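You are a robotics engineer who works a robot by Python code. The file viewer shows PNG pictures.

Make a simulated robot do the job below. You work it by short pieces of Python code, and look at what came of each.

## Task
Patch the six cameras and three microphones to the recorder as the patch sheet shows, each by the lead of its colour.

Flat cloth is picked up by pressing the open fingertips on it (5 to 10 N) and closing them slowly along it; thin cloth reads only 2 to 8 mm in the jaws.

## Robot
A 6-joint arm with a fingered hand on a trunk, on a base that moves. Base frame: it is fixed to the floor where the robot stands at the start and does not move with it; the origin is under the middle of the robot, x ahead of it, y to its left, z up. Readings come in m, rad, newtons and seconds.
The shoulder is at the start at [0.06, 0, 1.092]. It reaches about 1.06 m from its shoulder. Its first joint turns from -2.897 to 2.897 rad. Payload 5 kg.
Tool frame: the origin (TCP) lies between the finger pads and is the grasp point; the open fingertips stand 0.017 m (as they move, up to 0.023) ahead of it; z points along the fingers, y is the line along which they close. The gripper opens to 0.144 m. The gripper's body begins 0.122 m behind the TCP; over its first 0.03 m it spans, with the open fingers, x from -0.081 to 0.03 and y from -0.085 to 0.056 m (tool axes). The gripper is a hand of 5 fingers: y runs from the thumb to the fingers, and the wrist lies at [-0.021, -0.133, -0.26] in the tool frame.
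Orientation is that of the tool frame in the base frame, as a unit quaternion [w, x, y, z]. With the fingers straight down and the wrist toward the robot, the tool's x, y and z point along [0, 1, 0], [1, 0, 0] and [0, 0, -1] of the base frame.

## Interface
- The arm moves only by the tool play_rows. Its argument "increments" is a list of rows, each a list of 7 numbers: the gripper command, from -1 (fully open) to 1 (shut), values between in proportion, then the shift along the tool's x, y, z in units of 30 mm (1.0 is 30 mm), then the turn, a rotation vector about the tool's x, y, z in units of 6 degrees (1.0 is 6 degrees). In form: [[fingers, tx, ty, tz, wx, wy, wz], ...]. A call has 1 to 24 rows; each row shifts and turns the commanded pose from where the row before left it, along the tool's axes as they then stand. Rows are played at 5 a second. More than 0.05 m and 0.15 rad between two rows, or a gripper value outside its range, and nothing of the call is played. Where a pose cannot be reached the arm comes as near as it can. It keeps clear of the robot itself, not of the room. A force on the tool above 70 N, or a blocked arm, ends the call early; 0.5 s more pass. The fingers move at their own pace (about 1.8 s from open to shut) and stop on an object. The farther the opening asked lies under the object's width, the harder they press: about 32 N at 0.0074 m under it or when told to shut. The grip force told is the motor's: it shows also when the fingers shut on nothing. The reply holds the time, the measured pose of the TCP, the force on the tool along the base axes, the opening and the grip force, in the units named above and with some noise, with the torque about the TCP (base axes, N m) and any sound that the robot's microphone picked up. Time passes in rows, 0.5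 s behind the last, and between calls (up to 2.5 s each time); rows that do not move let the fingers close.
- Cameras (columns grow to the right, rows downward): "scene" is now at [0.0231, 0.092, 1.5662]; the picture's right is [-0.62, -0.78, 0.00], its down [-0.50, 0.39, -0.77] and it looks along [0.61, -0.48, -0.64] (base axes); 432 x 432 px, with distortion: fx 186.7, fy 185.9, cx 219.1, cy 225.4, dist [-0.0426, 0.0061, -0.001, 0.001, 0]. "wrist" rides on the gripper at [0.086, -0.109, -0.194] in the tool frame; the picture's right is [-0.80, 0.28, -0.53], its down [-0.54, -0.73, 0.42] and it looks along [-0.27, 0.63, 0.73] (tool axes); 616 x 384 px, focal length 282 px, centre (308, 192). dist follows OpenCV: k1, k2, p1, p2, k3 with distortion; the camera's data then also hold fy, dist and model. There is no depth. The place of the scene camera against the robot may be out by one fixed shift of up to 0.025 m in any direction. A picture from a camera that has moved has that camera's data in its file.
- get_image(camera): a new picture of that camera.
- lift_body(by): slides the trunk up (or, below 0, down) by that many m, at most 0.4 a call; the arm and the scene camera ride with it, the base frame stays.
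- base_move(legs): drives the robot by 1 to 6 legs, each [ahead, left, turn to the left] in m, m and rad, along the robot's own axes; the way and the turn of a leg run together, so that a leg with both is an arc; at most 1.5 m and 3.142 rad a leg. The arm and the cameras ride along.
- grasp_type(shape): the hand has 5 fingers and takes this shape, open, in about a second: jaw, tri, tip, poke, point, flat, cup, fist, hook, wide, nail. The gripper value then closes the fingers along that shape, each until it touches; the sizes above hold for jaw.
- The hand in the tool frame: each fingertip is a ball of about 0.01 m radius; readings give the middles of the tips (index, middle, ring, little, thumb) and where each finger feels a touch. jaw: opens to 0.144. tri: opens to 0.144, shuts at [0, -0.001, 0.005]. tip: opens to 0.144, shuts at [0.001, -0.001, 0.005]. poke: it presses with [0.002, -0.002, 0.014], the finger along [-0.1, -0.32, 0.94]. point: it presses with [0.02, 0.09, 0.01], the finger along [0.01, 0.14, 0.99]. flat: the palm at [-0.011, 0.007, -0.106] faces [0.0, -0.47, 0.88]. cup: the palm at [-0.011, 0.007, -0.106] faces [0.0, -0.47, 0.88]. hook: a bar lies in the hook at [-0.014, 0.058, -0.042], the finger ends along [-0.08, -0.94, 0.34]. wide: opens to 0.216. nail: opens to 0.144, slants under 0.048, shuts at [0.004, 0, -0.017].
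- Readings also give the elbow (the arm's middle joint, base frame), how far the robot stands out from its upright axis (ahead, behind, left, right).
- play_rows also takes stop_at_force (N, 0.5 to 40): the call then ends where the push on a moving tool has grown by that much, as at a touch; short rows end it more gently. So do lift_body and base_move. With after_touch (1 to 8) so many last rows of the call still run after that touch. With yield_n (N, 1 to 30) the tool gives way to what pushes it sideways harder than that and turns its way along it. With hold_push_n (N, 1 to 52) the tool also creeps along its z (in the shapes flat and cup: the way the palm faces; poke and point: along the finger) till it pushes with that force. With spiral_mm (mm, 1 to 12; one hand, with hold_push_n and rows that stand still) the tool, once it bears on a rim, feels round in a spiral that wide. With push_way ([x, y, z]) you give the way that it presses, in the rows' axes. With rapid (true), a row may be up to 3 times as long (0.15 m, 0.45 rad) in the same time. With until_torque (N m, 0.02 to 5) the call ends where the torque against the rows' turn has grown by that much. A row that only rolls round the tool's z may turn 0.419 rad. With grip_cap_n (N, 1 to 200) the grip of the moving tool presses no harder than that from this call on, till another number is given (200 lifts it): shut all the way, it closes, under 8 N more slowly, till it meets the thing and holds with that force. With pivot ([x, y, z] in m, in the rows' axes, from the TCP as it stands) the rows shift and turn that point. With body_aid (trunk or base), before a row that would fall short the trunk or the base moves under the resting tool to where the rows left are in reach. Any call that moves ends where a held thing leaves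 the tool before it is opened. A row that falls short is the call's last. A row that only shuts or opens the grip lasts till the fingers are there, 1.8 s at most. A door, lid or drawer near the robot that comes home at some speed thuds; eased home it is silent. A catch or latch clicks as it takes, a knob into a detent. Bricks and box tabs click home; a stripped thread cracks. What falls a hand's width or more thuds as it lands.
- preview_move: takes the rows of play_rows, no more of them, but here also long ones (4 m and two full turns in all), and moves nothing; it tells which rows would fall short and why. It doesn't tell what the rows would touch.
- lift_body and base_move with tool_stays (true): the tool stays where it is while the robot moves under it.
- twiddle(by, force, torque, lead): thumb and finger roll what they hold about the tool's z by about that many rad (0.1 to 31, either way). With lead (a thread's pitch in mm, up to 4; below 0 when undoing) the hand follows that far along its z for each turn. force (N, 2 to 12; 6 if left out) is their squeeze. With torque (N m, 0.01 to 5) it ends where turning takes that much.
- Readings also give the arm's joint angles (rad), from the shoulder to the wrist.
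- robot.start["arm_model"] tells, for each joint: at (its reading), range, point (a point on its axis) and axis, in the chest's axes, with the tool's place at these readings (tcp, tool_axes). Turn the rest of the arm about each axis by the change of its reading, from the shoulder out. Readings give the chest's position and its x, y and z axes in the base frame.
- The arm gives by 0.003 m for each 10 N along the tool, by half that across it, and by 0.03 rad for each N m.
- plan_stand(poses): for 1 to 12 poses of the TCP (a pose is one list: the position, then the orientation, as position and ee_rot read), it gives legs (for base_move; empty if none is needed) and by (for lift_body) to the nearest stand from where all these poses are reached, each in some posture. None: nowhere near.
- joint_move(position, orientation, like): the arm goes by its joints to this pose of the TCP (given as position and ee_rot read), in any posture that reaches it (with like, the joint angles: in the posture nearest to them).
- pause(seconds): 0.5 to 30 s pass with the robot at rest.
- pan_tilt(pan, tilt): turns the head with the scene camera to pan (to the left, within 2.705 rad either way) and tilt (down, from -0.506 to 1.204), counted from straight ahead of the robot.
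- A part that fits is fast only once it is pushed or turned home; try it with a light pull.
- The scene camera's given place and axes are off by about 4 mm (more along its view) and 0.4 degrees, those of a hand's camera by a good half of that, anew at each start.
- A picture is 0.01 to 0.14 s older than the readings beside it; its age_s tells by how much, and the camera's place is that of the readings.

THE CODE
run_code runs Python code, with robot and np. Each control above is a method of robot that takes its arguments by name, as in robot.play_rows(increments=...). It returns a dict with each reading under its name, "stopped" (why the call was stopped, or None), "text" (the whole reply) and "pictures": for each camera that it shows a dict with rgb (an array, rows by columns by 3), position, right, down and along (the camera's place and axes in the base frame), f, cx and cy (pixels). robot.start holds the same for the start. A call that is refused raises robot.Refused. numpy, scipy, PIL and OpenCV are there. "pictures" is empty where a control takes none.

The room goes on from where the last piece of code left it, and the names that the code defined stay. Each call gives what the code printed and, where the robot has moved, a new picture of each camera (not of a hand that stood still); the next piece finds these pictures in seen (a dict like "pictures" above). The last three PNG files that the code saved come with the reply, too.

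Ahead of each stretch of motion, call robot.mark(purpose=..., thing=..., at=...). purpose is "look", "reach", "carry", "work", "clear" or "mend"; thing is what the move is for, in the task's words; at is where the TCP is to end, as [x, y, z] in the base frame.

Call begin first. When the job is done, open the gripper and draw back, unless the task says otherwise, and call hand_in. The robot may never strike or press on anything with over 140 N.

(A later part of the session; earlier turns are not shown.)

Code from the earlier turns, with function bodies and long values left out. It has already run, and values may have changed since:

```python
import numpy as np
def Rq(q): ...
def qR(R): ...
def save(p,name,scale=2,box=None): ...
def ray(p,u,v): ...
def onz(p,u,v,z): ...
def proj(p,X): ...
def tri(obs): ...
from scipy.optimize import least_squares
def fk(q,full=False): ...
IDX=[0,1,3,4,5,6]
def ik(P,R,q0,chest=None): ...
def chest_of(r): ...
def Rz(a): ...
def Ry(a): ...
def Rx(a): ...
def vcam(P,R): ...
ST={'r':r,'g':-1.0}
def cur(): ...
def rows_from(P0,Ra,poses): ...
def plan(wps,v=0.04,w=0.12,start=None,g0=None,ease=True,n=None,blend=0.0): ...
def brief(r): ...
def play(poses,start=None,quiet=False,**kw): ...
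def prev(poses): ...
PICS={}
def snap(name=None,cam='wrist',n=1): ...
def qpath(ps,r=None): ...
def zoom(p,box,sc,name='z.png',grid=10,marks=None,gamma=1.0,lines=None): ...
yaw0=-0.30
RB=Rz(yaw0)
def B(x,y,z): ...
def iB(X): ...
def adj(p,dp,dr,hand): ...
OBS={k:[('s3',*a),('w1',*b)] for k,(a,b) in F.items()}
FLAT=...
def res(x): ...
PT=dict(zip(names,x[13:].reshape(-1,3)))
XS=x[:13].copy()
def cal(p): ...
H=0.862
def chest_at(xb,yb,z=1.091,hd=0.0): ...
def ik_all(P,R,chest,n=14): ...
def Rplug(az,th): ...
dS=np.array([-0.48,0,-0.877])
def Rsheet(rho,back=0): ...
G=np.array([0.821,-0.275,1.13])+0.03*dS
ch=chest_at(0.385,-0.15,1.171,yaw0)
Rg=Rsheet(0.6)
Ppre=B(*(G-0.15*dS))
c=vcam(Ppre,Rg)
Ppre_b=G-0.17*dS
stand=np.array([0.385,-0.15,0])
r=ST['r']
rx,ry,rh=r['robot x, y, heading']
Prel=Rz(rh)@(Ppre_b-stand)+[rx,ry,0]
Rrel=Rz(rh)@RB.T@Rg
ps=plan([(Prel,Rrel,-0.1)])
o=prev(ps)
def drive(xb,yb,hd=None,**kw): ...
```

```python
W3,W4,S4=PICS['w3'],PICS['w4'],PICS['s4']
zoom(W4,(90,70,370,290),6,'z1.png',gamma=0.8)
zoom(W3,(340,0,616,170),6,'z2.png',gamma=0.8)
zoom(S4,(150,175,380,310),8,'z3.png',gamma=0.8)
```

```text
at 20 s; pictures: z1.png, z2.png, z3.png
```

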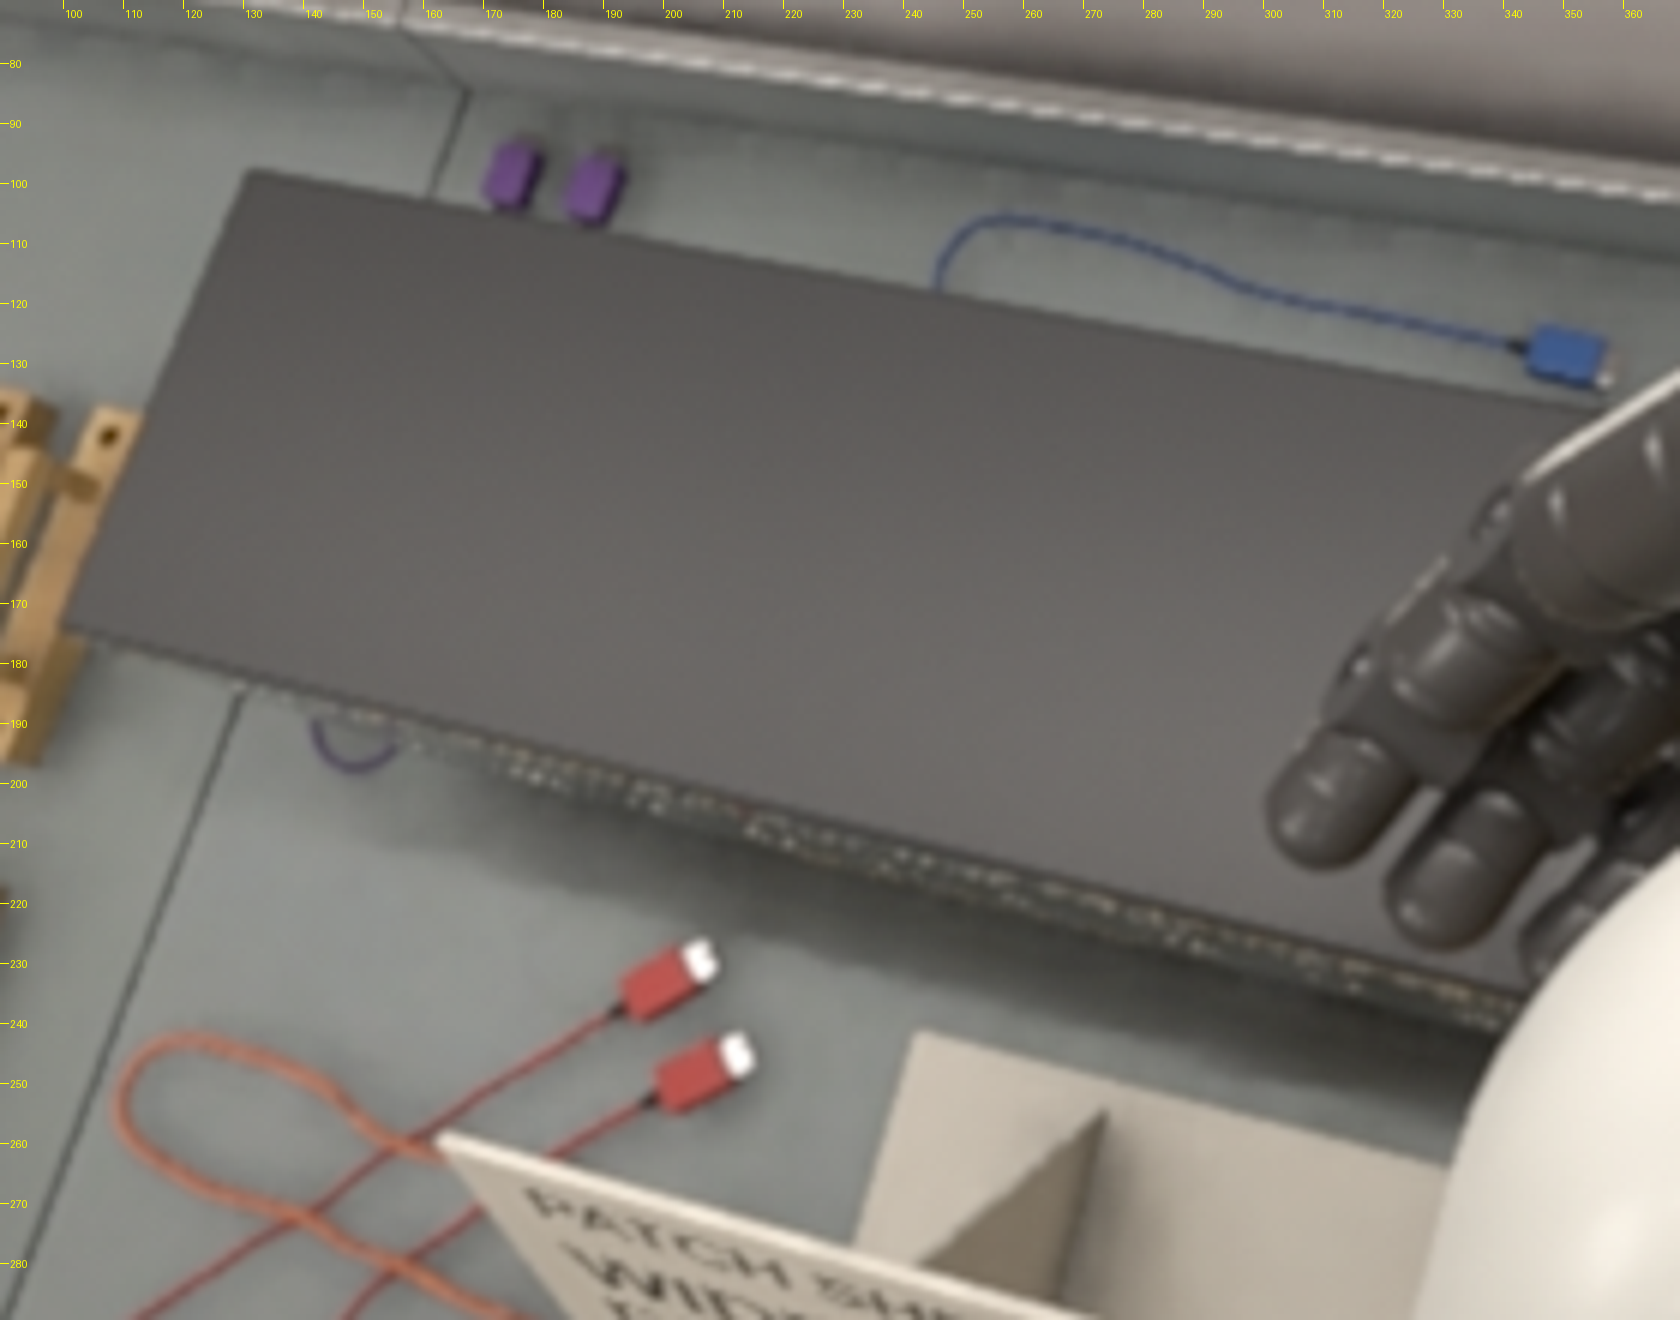

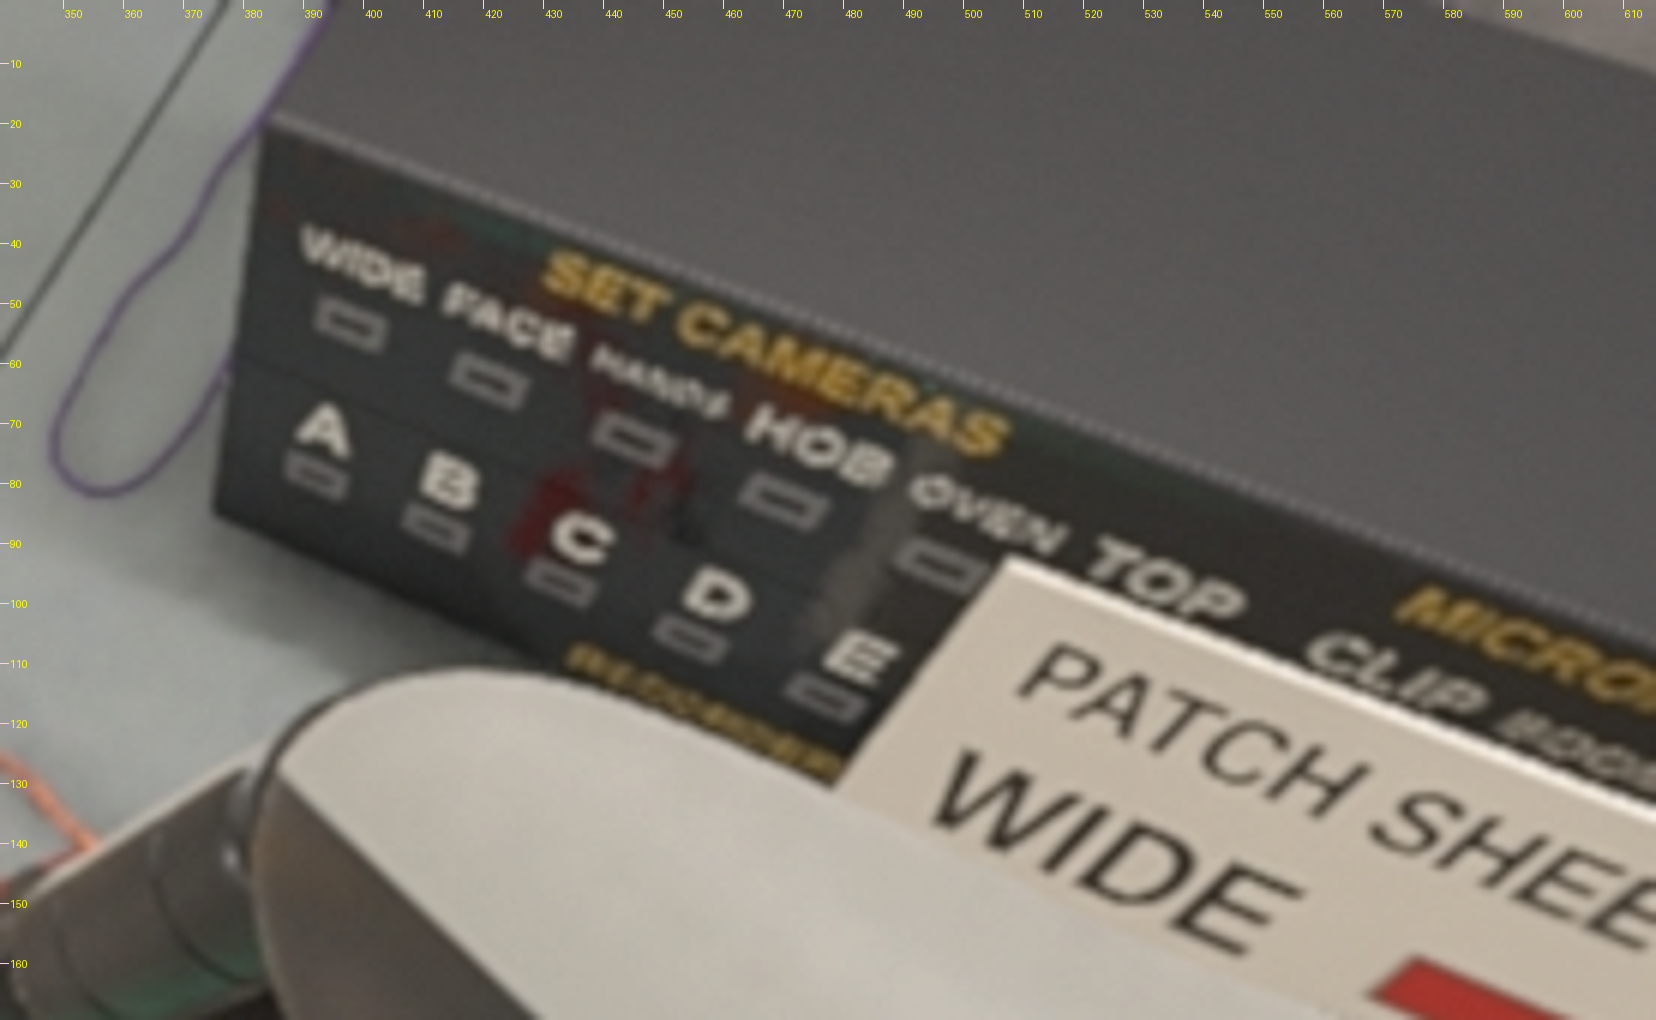

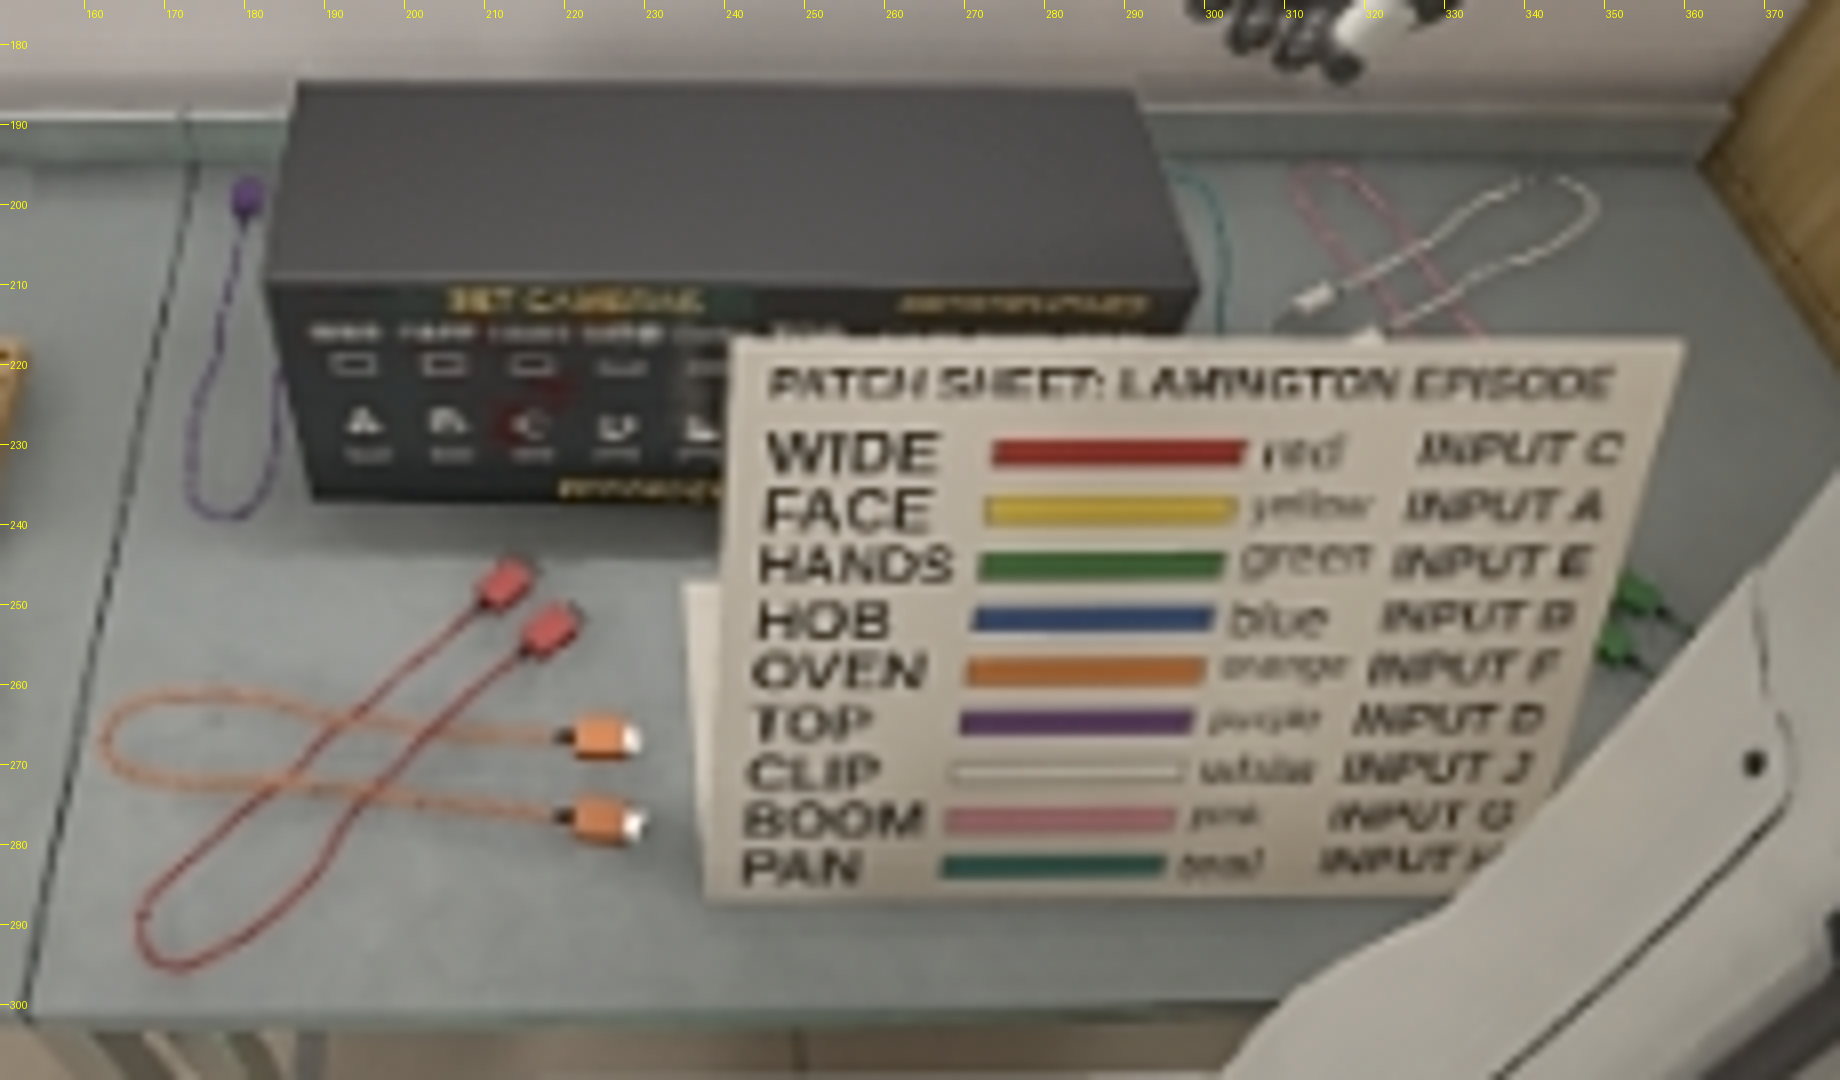

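```python
HD={'s3':0.001,'s4':-0.31}
def addobs(k,*o): OBS.setdefault(k,[]).extend(o)
addobs('rec_TLback',('w4',130.5,97.3),('s4',186.6,184.6))
addobs('rec_TLfront',('w4',99.3,173.8),('s4',182.4,209.3),('w3',383.3,18.8))
addobs('rec_BL',('s4',188.5,237.2),('w3',374.7,85.2))
addobs('rec_TRback',('s4',291.2,185.6))
addobs('rec_TRfront',('s4',299.5,210.3),('w2',35.3,110))
for k,a,b in [('WIDE',(398,53.5),(193.7,219.8)),('FACE',(421,63),(205,219.8)),('HANDS',(445,72.8),(216,219.8)),('HOB',(470.2,83),(227.2,220)),
              ('A',(392.2,78.5),(195.5,231.2)),('B',(412.2,87.3),(206,231.2)),('C',(432.8,96.5),(216.2,231.2)),('D',(454.5,106),(226.5,231.2))]:
    addobs(k,('w3',*a),('s4',*b))
addobs('OVEN',('w3',496.5,93.7),('w1',278,161));addobs('E',('w3',477,115.7),('w1',263,178.5))
addobs('sheetTL',('w4',162.5,259.3),('w3',506.8,92.8),('s4',240.7,216.8));addobs('sheetTR',('s4',360.3,217),('w4',498.5,357.3))
addobs('sheetBL',('s4',237.6,287.2));addobs('sheetBackL',('w4',242,241),('s4',234.8,247.2))
addobs('seam_back',('w4',167.3,84.3),('s4',174,194.5));addobs('seam_front',('s4',152.7,301),('w4',83.5,308.7))
addobs('backcorner',('s4',361.7,194.5))
addobs('purple1',('w4',175,98.3),('s4',180.3,198.5));addobs('red1',('w4',199.7,233.3),('s4',212.5,247.3));addobs('red2',('w4',205.5,248.5),('s4',218,252.7))
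addobs('or1',('s4',224.3,266.3));addobs('or2',('s4',224.5,276.8))
SOCK_U=['WIDE','FACE','HANDS','HOB','OVEN','TOP','CLIP','BOOM','PAN'];SOCK_L=list('ABCDEFGHJ')
def recpt(k,m,h):
    x0,y0,a,W,D,Ht,s0_,pitch,zu,zl=m
    loc={'rec_BL':(0,0,0),'rec_TLfront':(0,0,Ht),'rec_TLback':(D,0,Ht),'rec_TRback':(D,-W,Ht),'rec_TRfront':(0,-W,Ht)}.get(k)
    if k in SOCK_U[:6]: loc=(0,-s0_-pitch*SOCK_U.index(k),zu)
    if k in SOCK_L[:6]: loc=(0,-s0_-pitch*SOCK_L.index(k),zl)
    if loc is None: return None
    return B(x0,y0,h)+RB@Rz(a)@np.array(loc)
m0=np.array([0.925,0.156,0,0.48,0.17,0.2,0.04,0.048,0.13,0.056])
def camset(x):
    C={}
    for c in {o[0] for v in OBS.values() for o in v}:
        p=PICS[c]
        q=adj(p,Rz(HD[c])@x[1:4],x[4:7],False) if c[0]=='s' else adj(p,x[7:10],x[10:13],True)
        if c in('w4','s4'):
            Rr=Rz(x[15]);c0=B(0.373,-0.152,0)
            q['position']=Rr@(q['position']-c0)+c0+[x[13],x[14],0]
            for kk in('right','down','along'): q[kk]=Rr@q[kk]
        C[c]=q
    return C
free=[k for k in OBS if recpt(k,m0,H) is None]
def res(x,verbose=False):
    h=x[0];out=[];C=camset(x);m=x[16:26];X=dict(zip(free,x[26:].reshape(-1,3)))
    for k in OBS:
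        P=X[k] if k in X else recpt(k,m,h)
        for c,u,v in OBS[k]:
            e=proj(C[c],P)[0]-[u,v];out+=list(e/0.5)
            if verbose and np.abs(e).max()>0.9: print(k,c,np.round(e,1))
        if k in FLAT and k in X: out.append((P[2]-h-FLAT[k])/0.002)
    out+=list(x[1:4]/0.015)+list(x[4:7]/0.007)+list(x[7:10]/0.0025)+list(x[10:13]/0.004)+list(x[13:16]/0.005)
    return np.array(out)
o=least_squares(res,np.r_[XS,0,0,0,m0,np.array([PT[k] for k in free]).ravel()],loss='soft_l1');x=o.x
res(x,True)
print(np.round(x[:16],4),np.sqrt(np.mean(o.fun**2)));print('rec',np.round(x[16:26],4))
PT.update(dict(zip(free,x[26:].reshape(-1,3))));XS=x[:13].copy();MREC=x[16:26].copy();XB=x[13:16].copy()
for k in free: print(k,np.round(iB(PT[k]),4))
CC=camset(x)
for nm,uv in [('blue',(350.5,128.3)),('bluetip',(358,130)),('blueback',(342,127)),('blueloop',(246,117)),('purple2',(188.5,100.5))]: print(nm,np.round(iB(onz(CC['w4'],*uv,x[0]+0.008)),4))
```

```text
sheetBL w0 [-0.5  2.2]
seam_front w4 [0.1 1.7]
sheetTL w1 [0.7 1. ]
[ 0.8618  0.0021  0.0087 -0.0111 -0.0068  0.0019  0.0014 -0.     -0.001   0.0027 -0.0001 -0.0032  0.0011 -0.0004  0.0012 -0.0002] 0.5685115674359427
rec [ 0.9269  0.1551 -0.0195  0.4776  0.1556  0.1972  0.0399  0.0483  0.131   0.0506]
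sheetBL [ 0.6753 -0.0663  0.8639]
sheetBackL [ 0.8663 -0.0675  0.8641]
purple1 [1.1874 0.2252 0.8684]
red1 [0.8608 0.0365 0.8701]
red2 [0.8309 0.011  0.8701]
or1 [ 0.7646 -0.0157  0.8696]
or2 [ 0.7172 -0.0145  0.8695]
seam_back [1.2289 0.2688 0.8622]
seam_front [0.6219 0.2695 0.8598]
corner [ 0.6199 -0.8501  0.8623]
greenloop [ 0.6321 -0.7798  0.8639]
sheetTR [ 0.8215 -0.488   1.1278]
sheetBR [ 0.6714 -0.4877  0.8632]
sheetTL [ 0.8253 -0.0672  1.1264]
backcorner [ 1.2268 -0.8588  0.8615]
blue [ 1.1784 -0.2541  0.8698]
bluetip [ 1.1771 -0.2721  0.8698]
blueback [ 1.1784 -0.2338  0.8698]
blueloop [1.1656 0.0097 0.8698]
purple2 [1.1865 0.1821 0.8698]
at 20 s; pictures: none, as the robot has not moved
```

```python
dS=np.array([-0.495,0,-0.869]);nS=np.array([0.869,0,-0.495])
Rg=Rz(-0.009)@Rsheet(0.6)
TOP=np.array([0.8234,-0.2776,1.127]);G=TOP+0.03*dS
DPL=np.array([0.25,0.25,0.197])
ch=chest_of(ST['r'])
for back in (0,0.15):
    print(back,[np.round(q[IDX],2).tolist() for q in ik_all(B(*(G+DPL+[0,0,0.025])),Rsheet(0.6,back),ch,8)])
robot.mark(purpose="reach",thing="the patch sheet (it stands before the sockets)",at=list(B(*G)))
ps=plan([(B(*(G-0.085*dS)),Rg,0.1)],v=0.03)
o=prev(plan([(B(*G),Rg,0.1)]))
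play(ps)
play(plan([(B(*G),Rg,0.1)],v=0.02,ease=False),stop_at_force=6)
print(np.round(iB(ST['r']['position']),4),G)
save(snap('w5',n=2),'w.png',3)
```

```text
0 [[0.05, 0.53, 0.88, -0.12, 1.87, -0.28], [0.05, 0.53, 0.88, -2.07, -1.87, -2.23]]
0.15 [[0.05, 0.38, 1.1, 0.03, 1.6, -0.27], [0.05, 0.38, 1.1, -2.16, -1.6, -2.46]]
every row is in reach
fingertips at the last pose, as now bent (base frame): [[0.736, -0.507, 1.078], [0.723, -0.523, 1.066], [0.713, -0.544, 1.058], [0.708, -0.57, 1.058], [0.649, -0.487, 1.124]]
t:21.3 | position:[0.7314, -0.5147, 1.1768] | ee_rot:[-0.365, 0.791, 0.483, 0.087] | ft_force:[-0.1, -1.0, 0.0] | ft_torque:[0.03, 0.05, 0.02] | opening:0.0641 | finger_force:0.0 | joint angles:[0.613, 0.143, 0.0, 1.761, 0.019, 1.644, -0.902] | stopped: None
    joints allow a turn about the tool's z of : [1.92, -1.396]
t:25.2 | position:[0.6892, -0.5058, 1.0999] | ee_rot:[-0.364, 0.791, 0.483, 0.086] | ft_force:[0.2, 0.3, 0.4] | ft_torque:[-0.02, -0.01, -0.02] | opening:0.064 | finger_force:0.1 | joint angles:[0.67, 0.129, 0.0, 1.974, 0.11, 1.454, -0.979] | stopped: None
    joints allow a turn about the tool's z of : [2.269, -1.396]
[ 0.8079 -0.2795  1.0999] [ 0.80855 -0.2776   1.10093]
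at 25 s; pictures: scene, wrist, w.png
```

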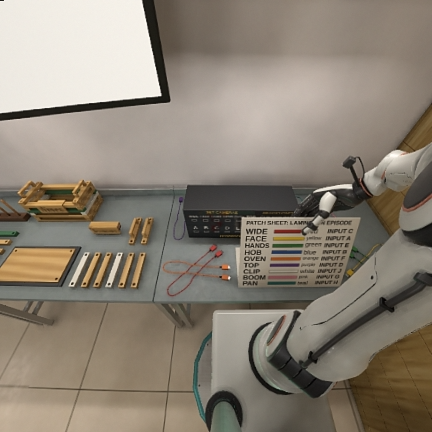

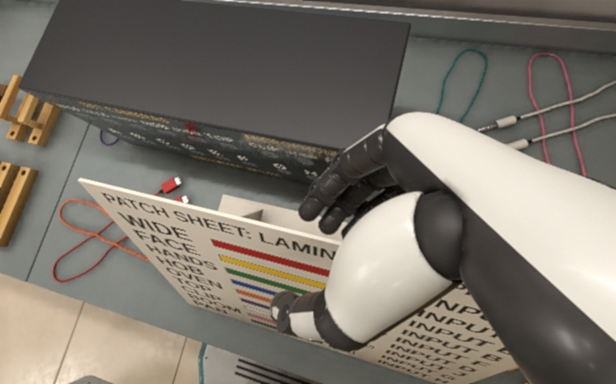

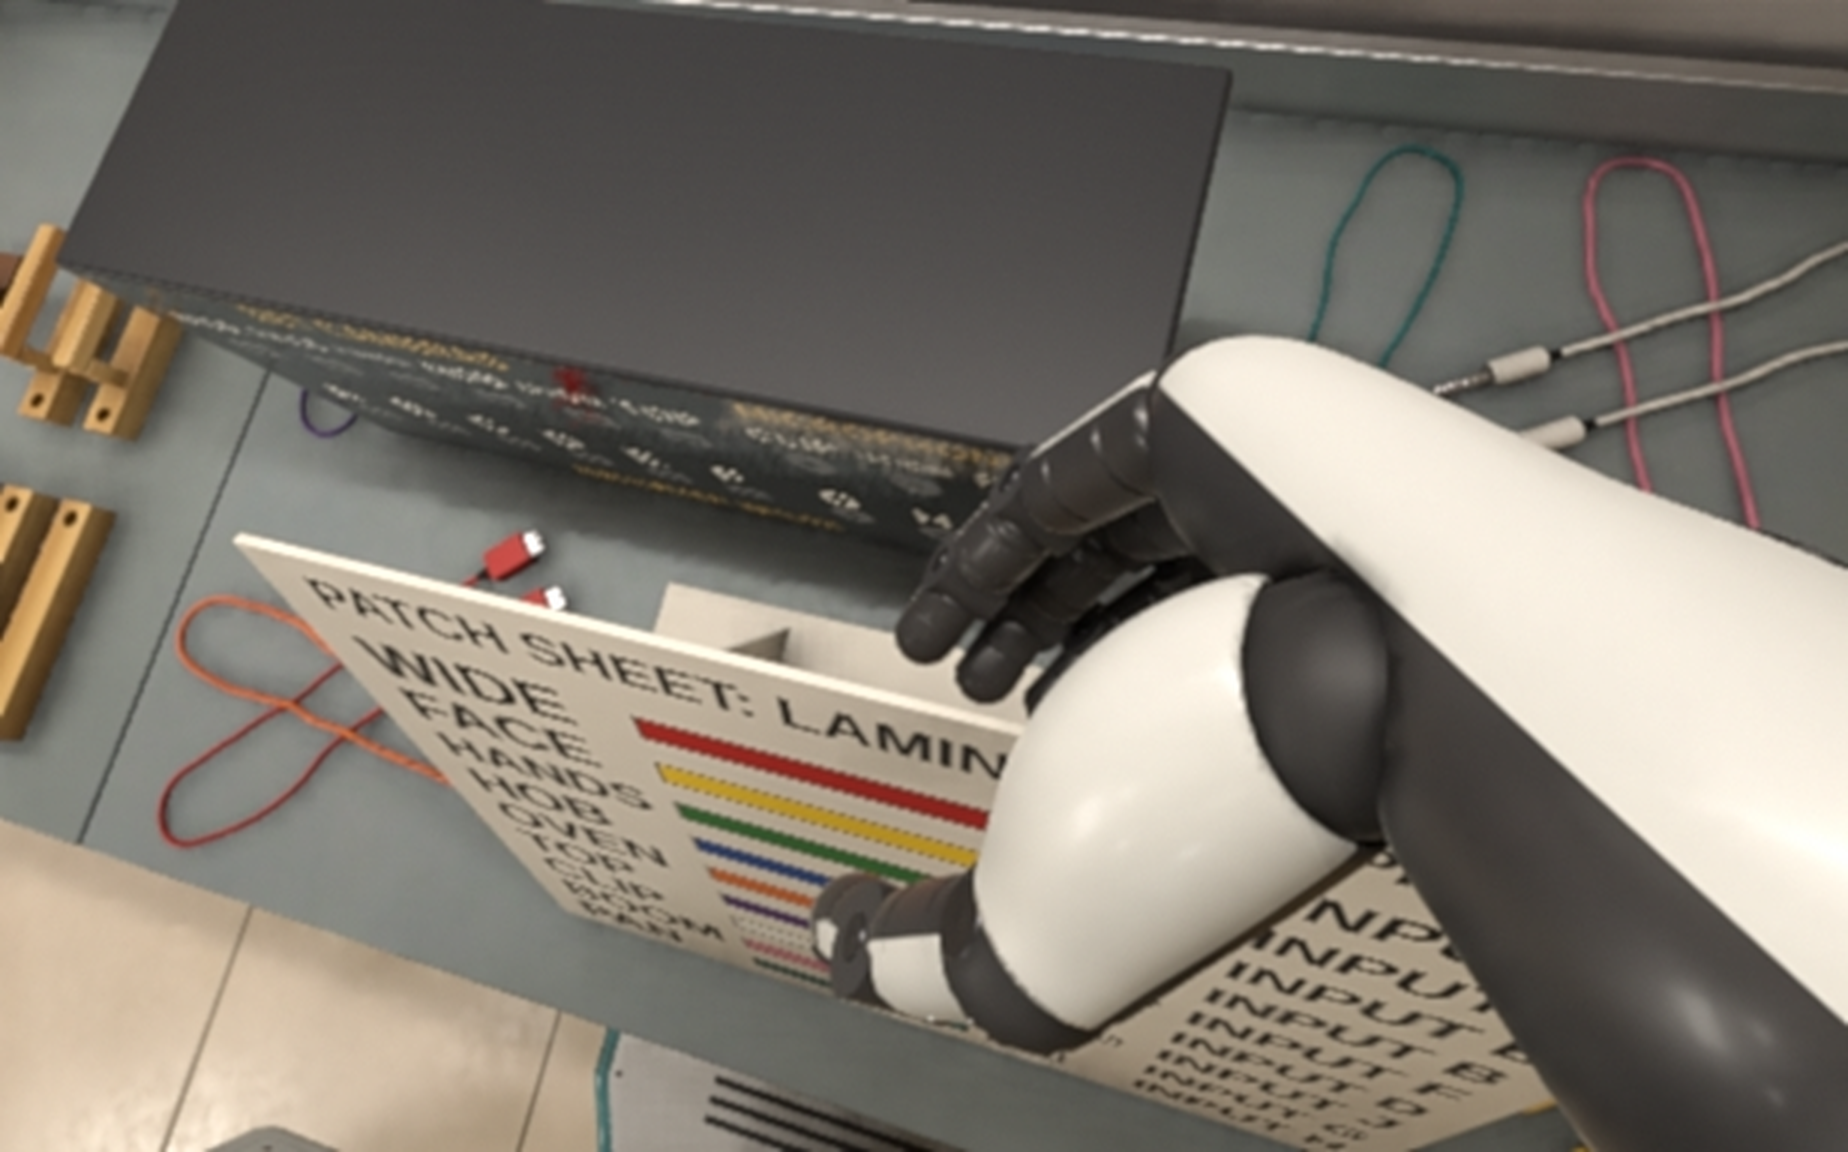

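```python
c=cal(PICS['w5']);print(proj(c,[PT['sheetTL'],B(*TOP),PT['sheetBL']]))
def still(g,n=1,**kw):
    r=robot.play_rows(increments=[[g,0,0,0,0,0,0]]*n,**kw);ST['r']=r;ST['g']=g;brief(r);return r
r=still(1.0,3);print(r['text'])
P,R=cur()
robot.mark(purpose="carry",thing="the patch sheet, out of the way onto the recorder",at=list(B(*(G+DPL))))
r=play(plan([(P+[0,0,0.012],R,1)],v=0.004,ease=False),stop_at_force=14)
print(r['text'])
save(snap('w6',n=2),'w.png',3)
```

```text
[[ 75.45772813 177.50611169]
 [303.26410889 233.50685065]
 [188.63728123 301.69391257]]
t:28.3 | position:[0.6891, -0.5059, 1.0999] | ee_rot:[-0.364, 0.791, 0.485, 0.085] | ft_force:[-0.3, 0.1, 0.2] | ft_torque:[0.01, -0.14, 0.16] | opening:0.0001 | finger_force:31.9 | joint angles:[0.67, 0.129, 0.0, 1.974, 0.11, 1.454, -0.983] | stopped: None
    mean force : [0.09, -0.02, -0.04]
    touch : [[0.0084, 0.0011, 0.0046], [-0.0146, 0.001, 0.0056], [-0.0399, 0.0005, 0.0011], [-0.0604, 0.0001, -0.0171], [0.0002, -0.0017, 0.0042]]
    joints allow a turn about the tool's z of : [2.269, -1.396]
t: 28.3
position: [0.6891, -0.5059, 1.0999]
ee_rot: [-0.364, 0.791, 0.485, 0.085]
ft_force: [-0.3, 0.1, 0.2]
mean force: [0.09, -0.02, -0.04]
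ft_torque: [0.01, -0.14, 0.16]
opening: 0.0001
finger_force: 31.9
shape: jaw
fingertips: [[0.0084, 0.0076, 0.0054], [-0.0149, 0.0091, 0.0053], [-0.0392, 0.0079, 0.0008], [-0.0605, 0.008, -0.0165], [0.0004, -0.0103, 0.0044]]
touch: [[0.0084, 0.0011, 0.0046], [-0.0146, 0.001, 0.0056], [-0.0399, 0.0005, 0.0011], [-0.0604, 0.0001, -0.0171], [0.0002, -0.0017, 0.0042]]
joint angles: [0.67, 0.129, 0.0, 1.974, 0.11, 1.454, -0.983]
elbow: [0.4154, -0.3467, 1.5191]
joints allow a turn about the tool's z of: [2.269, -1.396]
trunk travel left (down, up): [-0.581, 0.009]
robot x, y, heading: [0.3115, -0.2559, -0.308]
stands out: [0.539, 0.319, 0.319, 0.348]
chest position: [0.3115, -0.2589, 1.1731]
chest axes: [[0.953, -0.303, -0.0006], [0.303, 0.953, 0.0002], [0.0005, -0.0004, 1.0]]
head pan, tilt: [0.002, 0.901]
t:29.5 | position:[0.6907, -0.5062, 1.1131] | ee_rot:[-0.366, 0.79, 0.484, 0.087] | ft_force:[0.8, 0.2, -3.6] | ft_torque:[-0.03, -0.13, -0.03] | opening:0.0 | finger_force:32.2 | joint angles:[0.672, 0.117, 0.0, 1.957, 0.093, 1.492, -0.981] | stopped: None
    touch : [[0.0083, 0.0011, 0.0057], [-0.0156, 0.0015, 0.0055], [-0.0388, -0.0014, 0.0], None, [-0.0002, -0.0011, 0.0033]]
    joints allow a turn about the tool's z of : [2.269, -1.396]
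t: 29.5
position: [0.6907, -0.5062, 1.1131]
ee_rot: [-0.366, 0.79, 0.484, 0.087]
ft_force: [0.8, 0.2, -3.6]
ft_torque: [-0.03, -0.13, -0.03]
opening: 0.0
finger_force: 32.2
shape: jaw
fingertips: [[0.0079, 0.0091, 0.0046], [-0.0155, 0.0089, 0.0047], [-0.0389, 0.0071, 0.0006], [-0.0604, 0.007, -0.0178], [-0.0002, -0.0091, 0.0029]]
touch: [[0.0083, 0.0011, 0.0057], [-0.0156, 0.0015, 0.0055], [-0.0388, -0.0014, 0.0], -, [-0.0002, -0.0011, 0.0033]]
joint angles: [0.672, 0.117, 0.0, 1.957, 0.093, 1.492, -0.981]
elbow: [0.4121, -0.3434, 1.5181]
joints allow a turn about the tool's z of: [2.269, -1.396]
trunk travel left (down, up): [-0.581, 0.009]
robot x, y, heading: [0.3115, -0.2559, -0.308]
stands out: [0.54, 0.319, 0.319, 0.35]
chest position: [0.3116, -0.259, 1.1731]
chest axes: [[0.953, -0.3031, -0.0007], [0.3031, 0.953, 0.0003], [0.0005, -0.0005, 1.0]]
head pan, tilt: [0.002, 0.901]
at 29 s; pictures: scene, wrist, w.png
```

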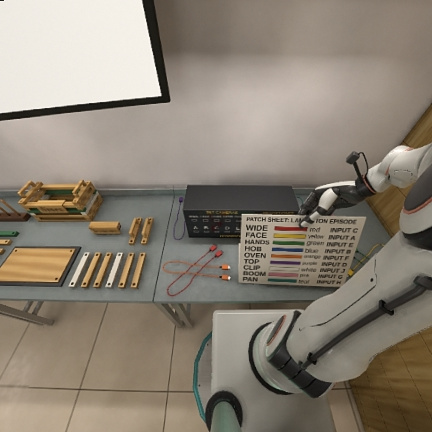

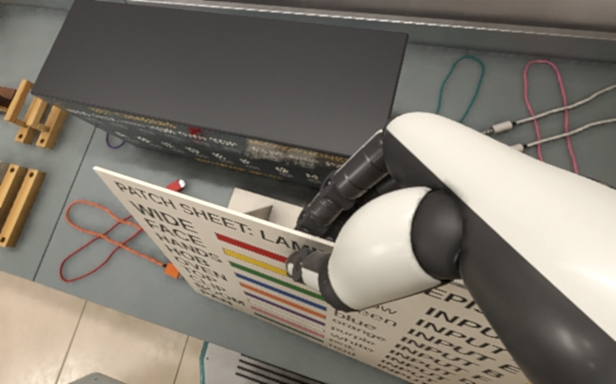

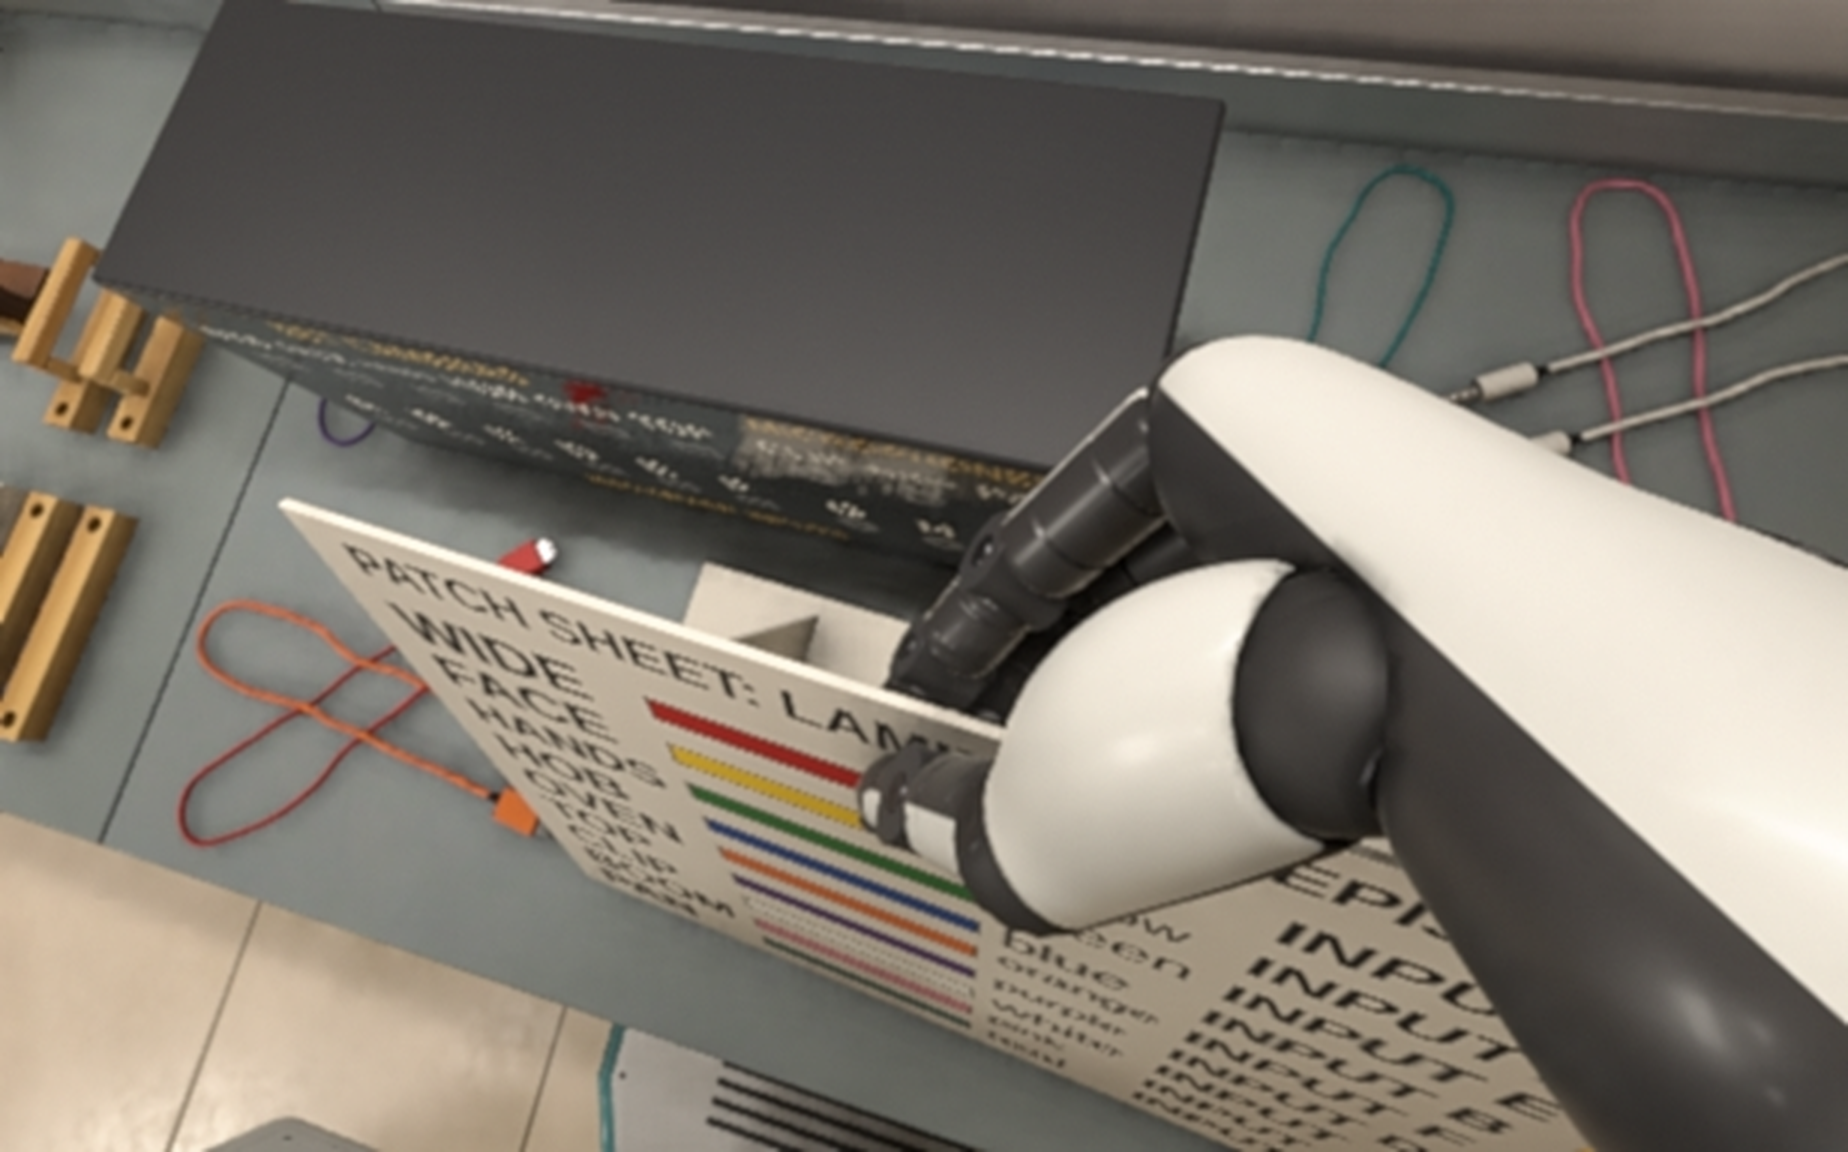

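```python
P,R=cur()
tg=B(*(G+[-0.01,0.05,0.245]))
ps=plan([(B(*(G+[-0.015,0,0.08])),R,1),(tg,R,1)],v=0.022,blend=2)
o=prev(ps)
if 'every row' in o['text']: r=play(ps)
zoom(snap('w7',n=2),(0,0,616,384),3,'w.png',grid=20);zoom(snap('s7','scene',n=3),(160,100,420,310),6,'s.png')
```

```text
every row is in reach
fingertips at the last pose, as now bent (base frame): [[0.706, -0.445, 1.341], [0.693, -0.462, 1.329], [0.682, -0.481, 1.322], [0.675, -0.508, 1.325], [0.688, -0.447, 1.347]]
t:32.6 | position:[0.6948, -0.451, 1.3449] | ee_rot:[-0.366, 0.79, 0.484, 0.087] | ft_force:[0.5, 1.2, -3.3] | ft_torque:[-0.05, -0.1, 0.01] | opening:0.0 | finger_force:31.8 | joint angles:[0.592, -0.082, 0.0, 1.602, -0.208, 2.107, -0.927] | stopped: None
    touch : [[0.0093, 0.0022, 0.0057], [-0.0148, 0.001, 0.0051], [-0.0376, -0.0008, 0.0007], None, [-0.0006, -0.001, 0.003]]
    joints allow a turn about the tool's z of : [1.222, -1.047]
at 33 s; pictures: scene, wrist, w.png, s.png
```

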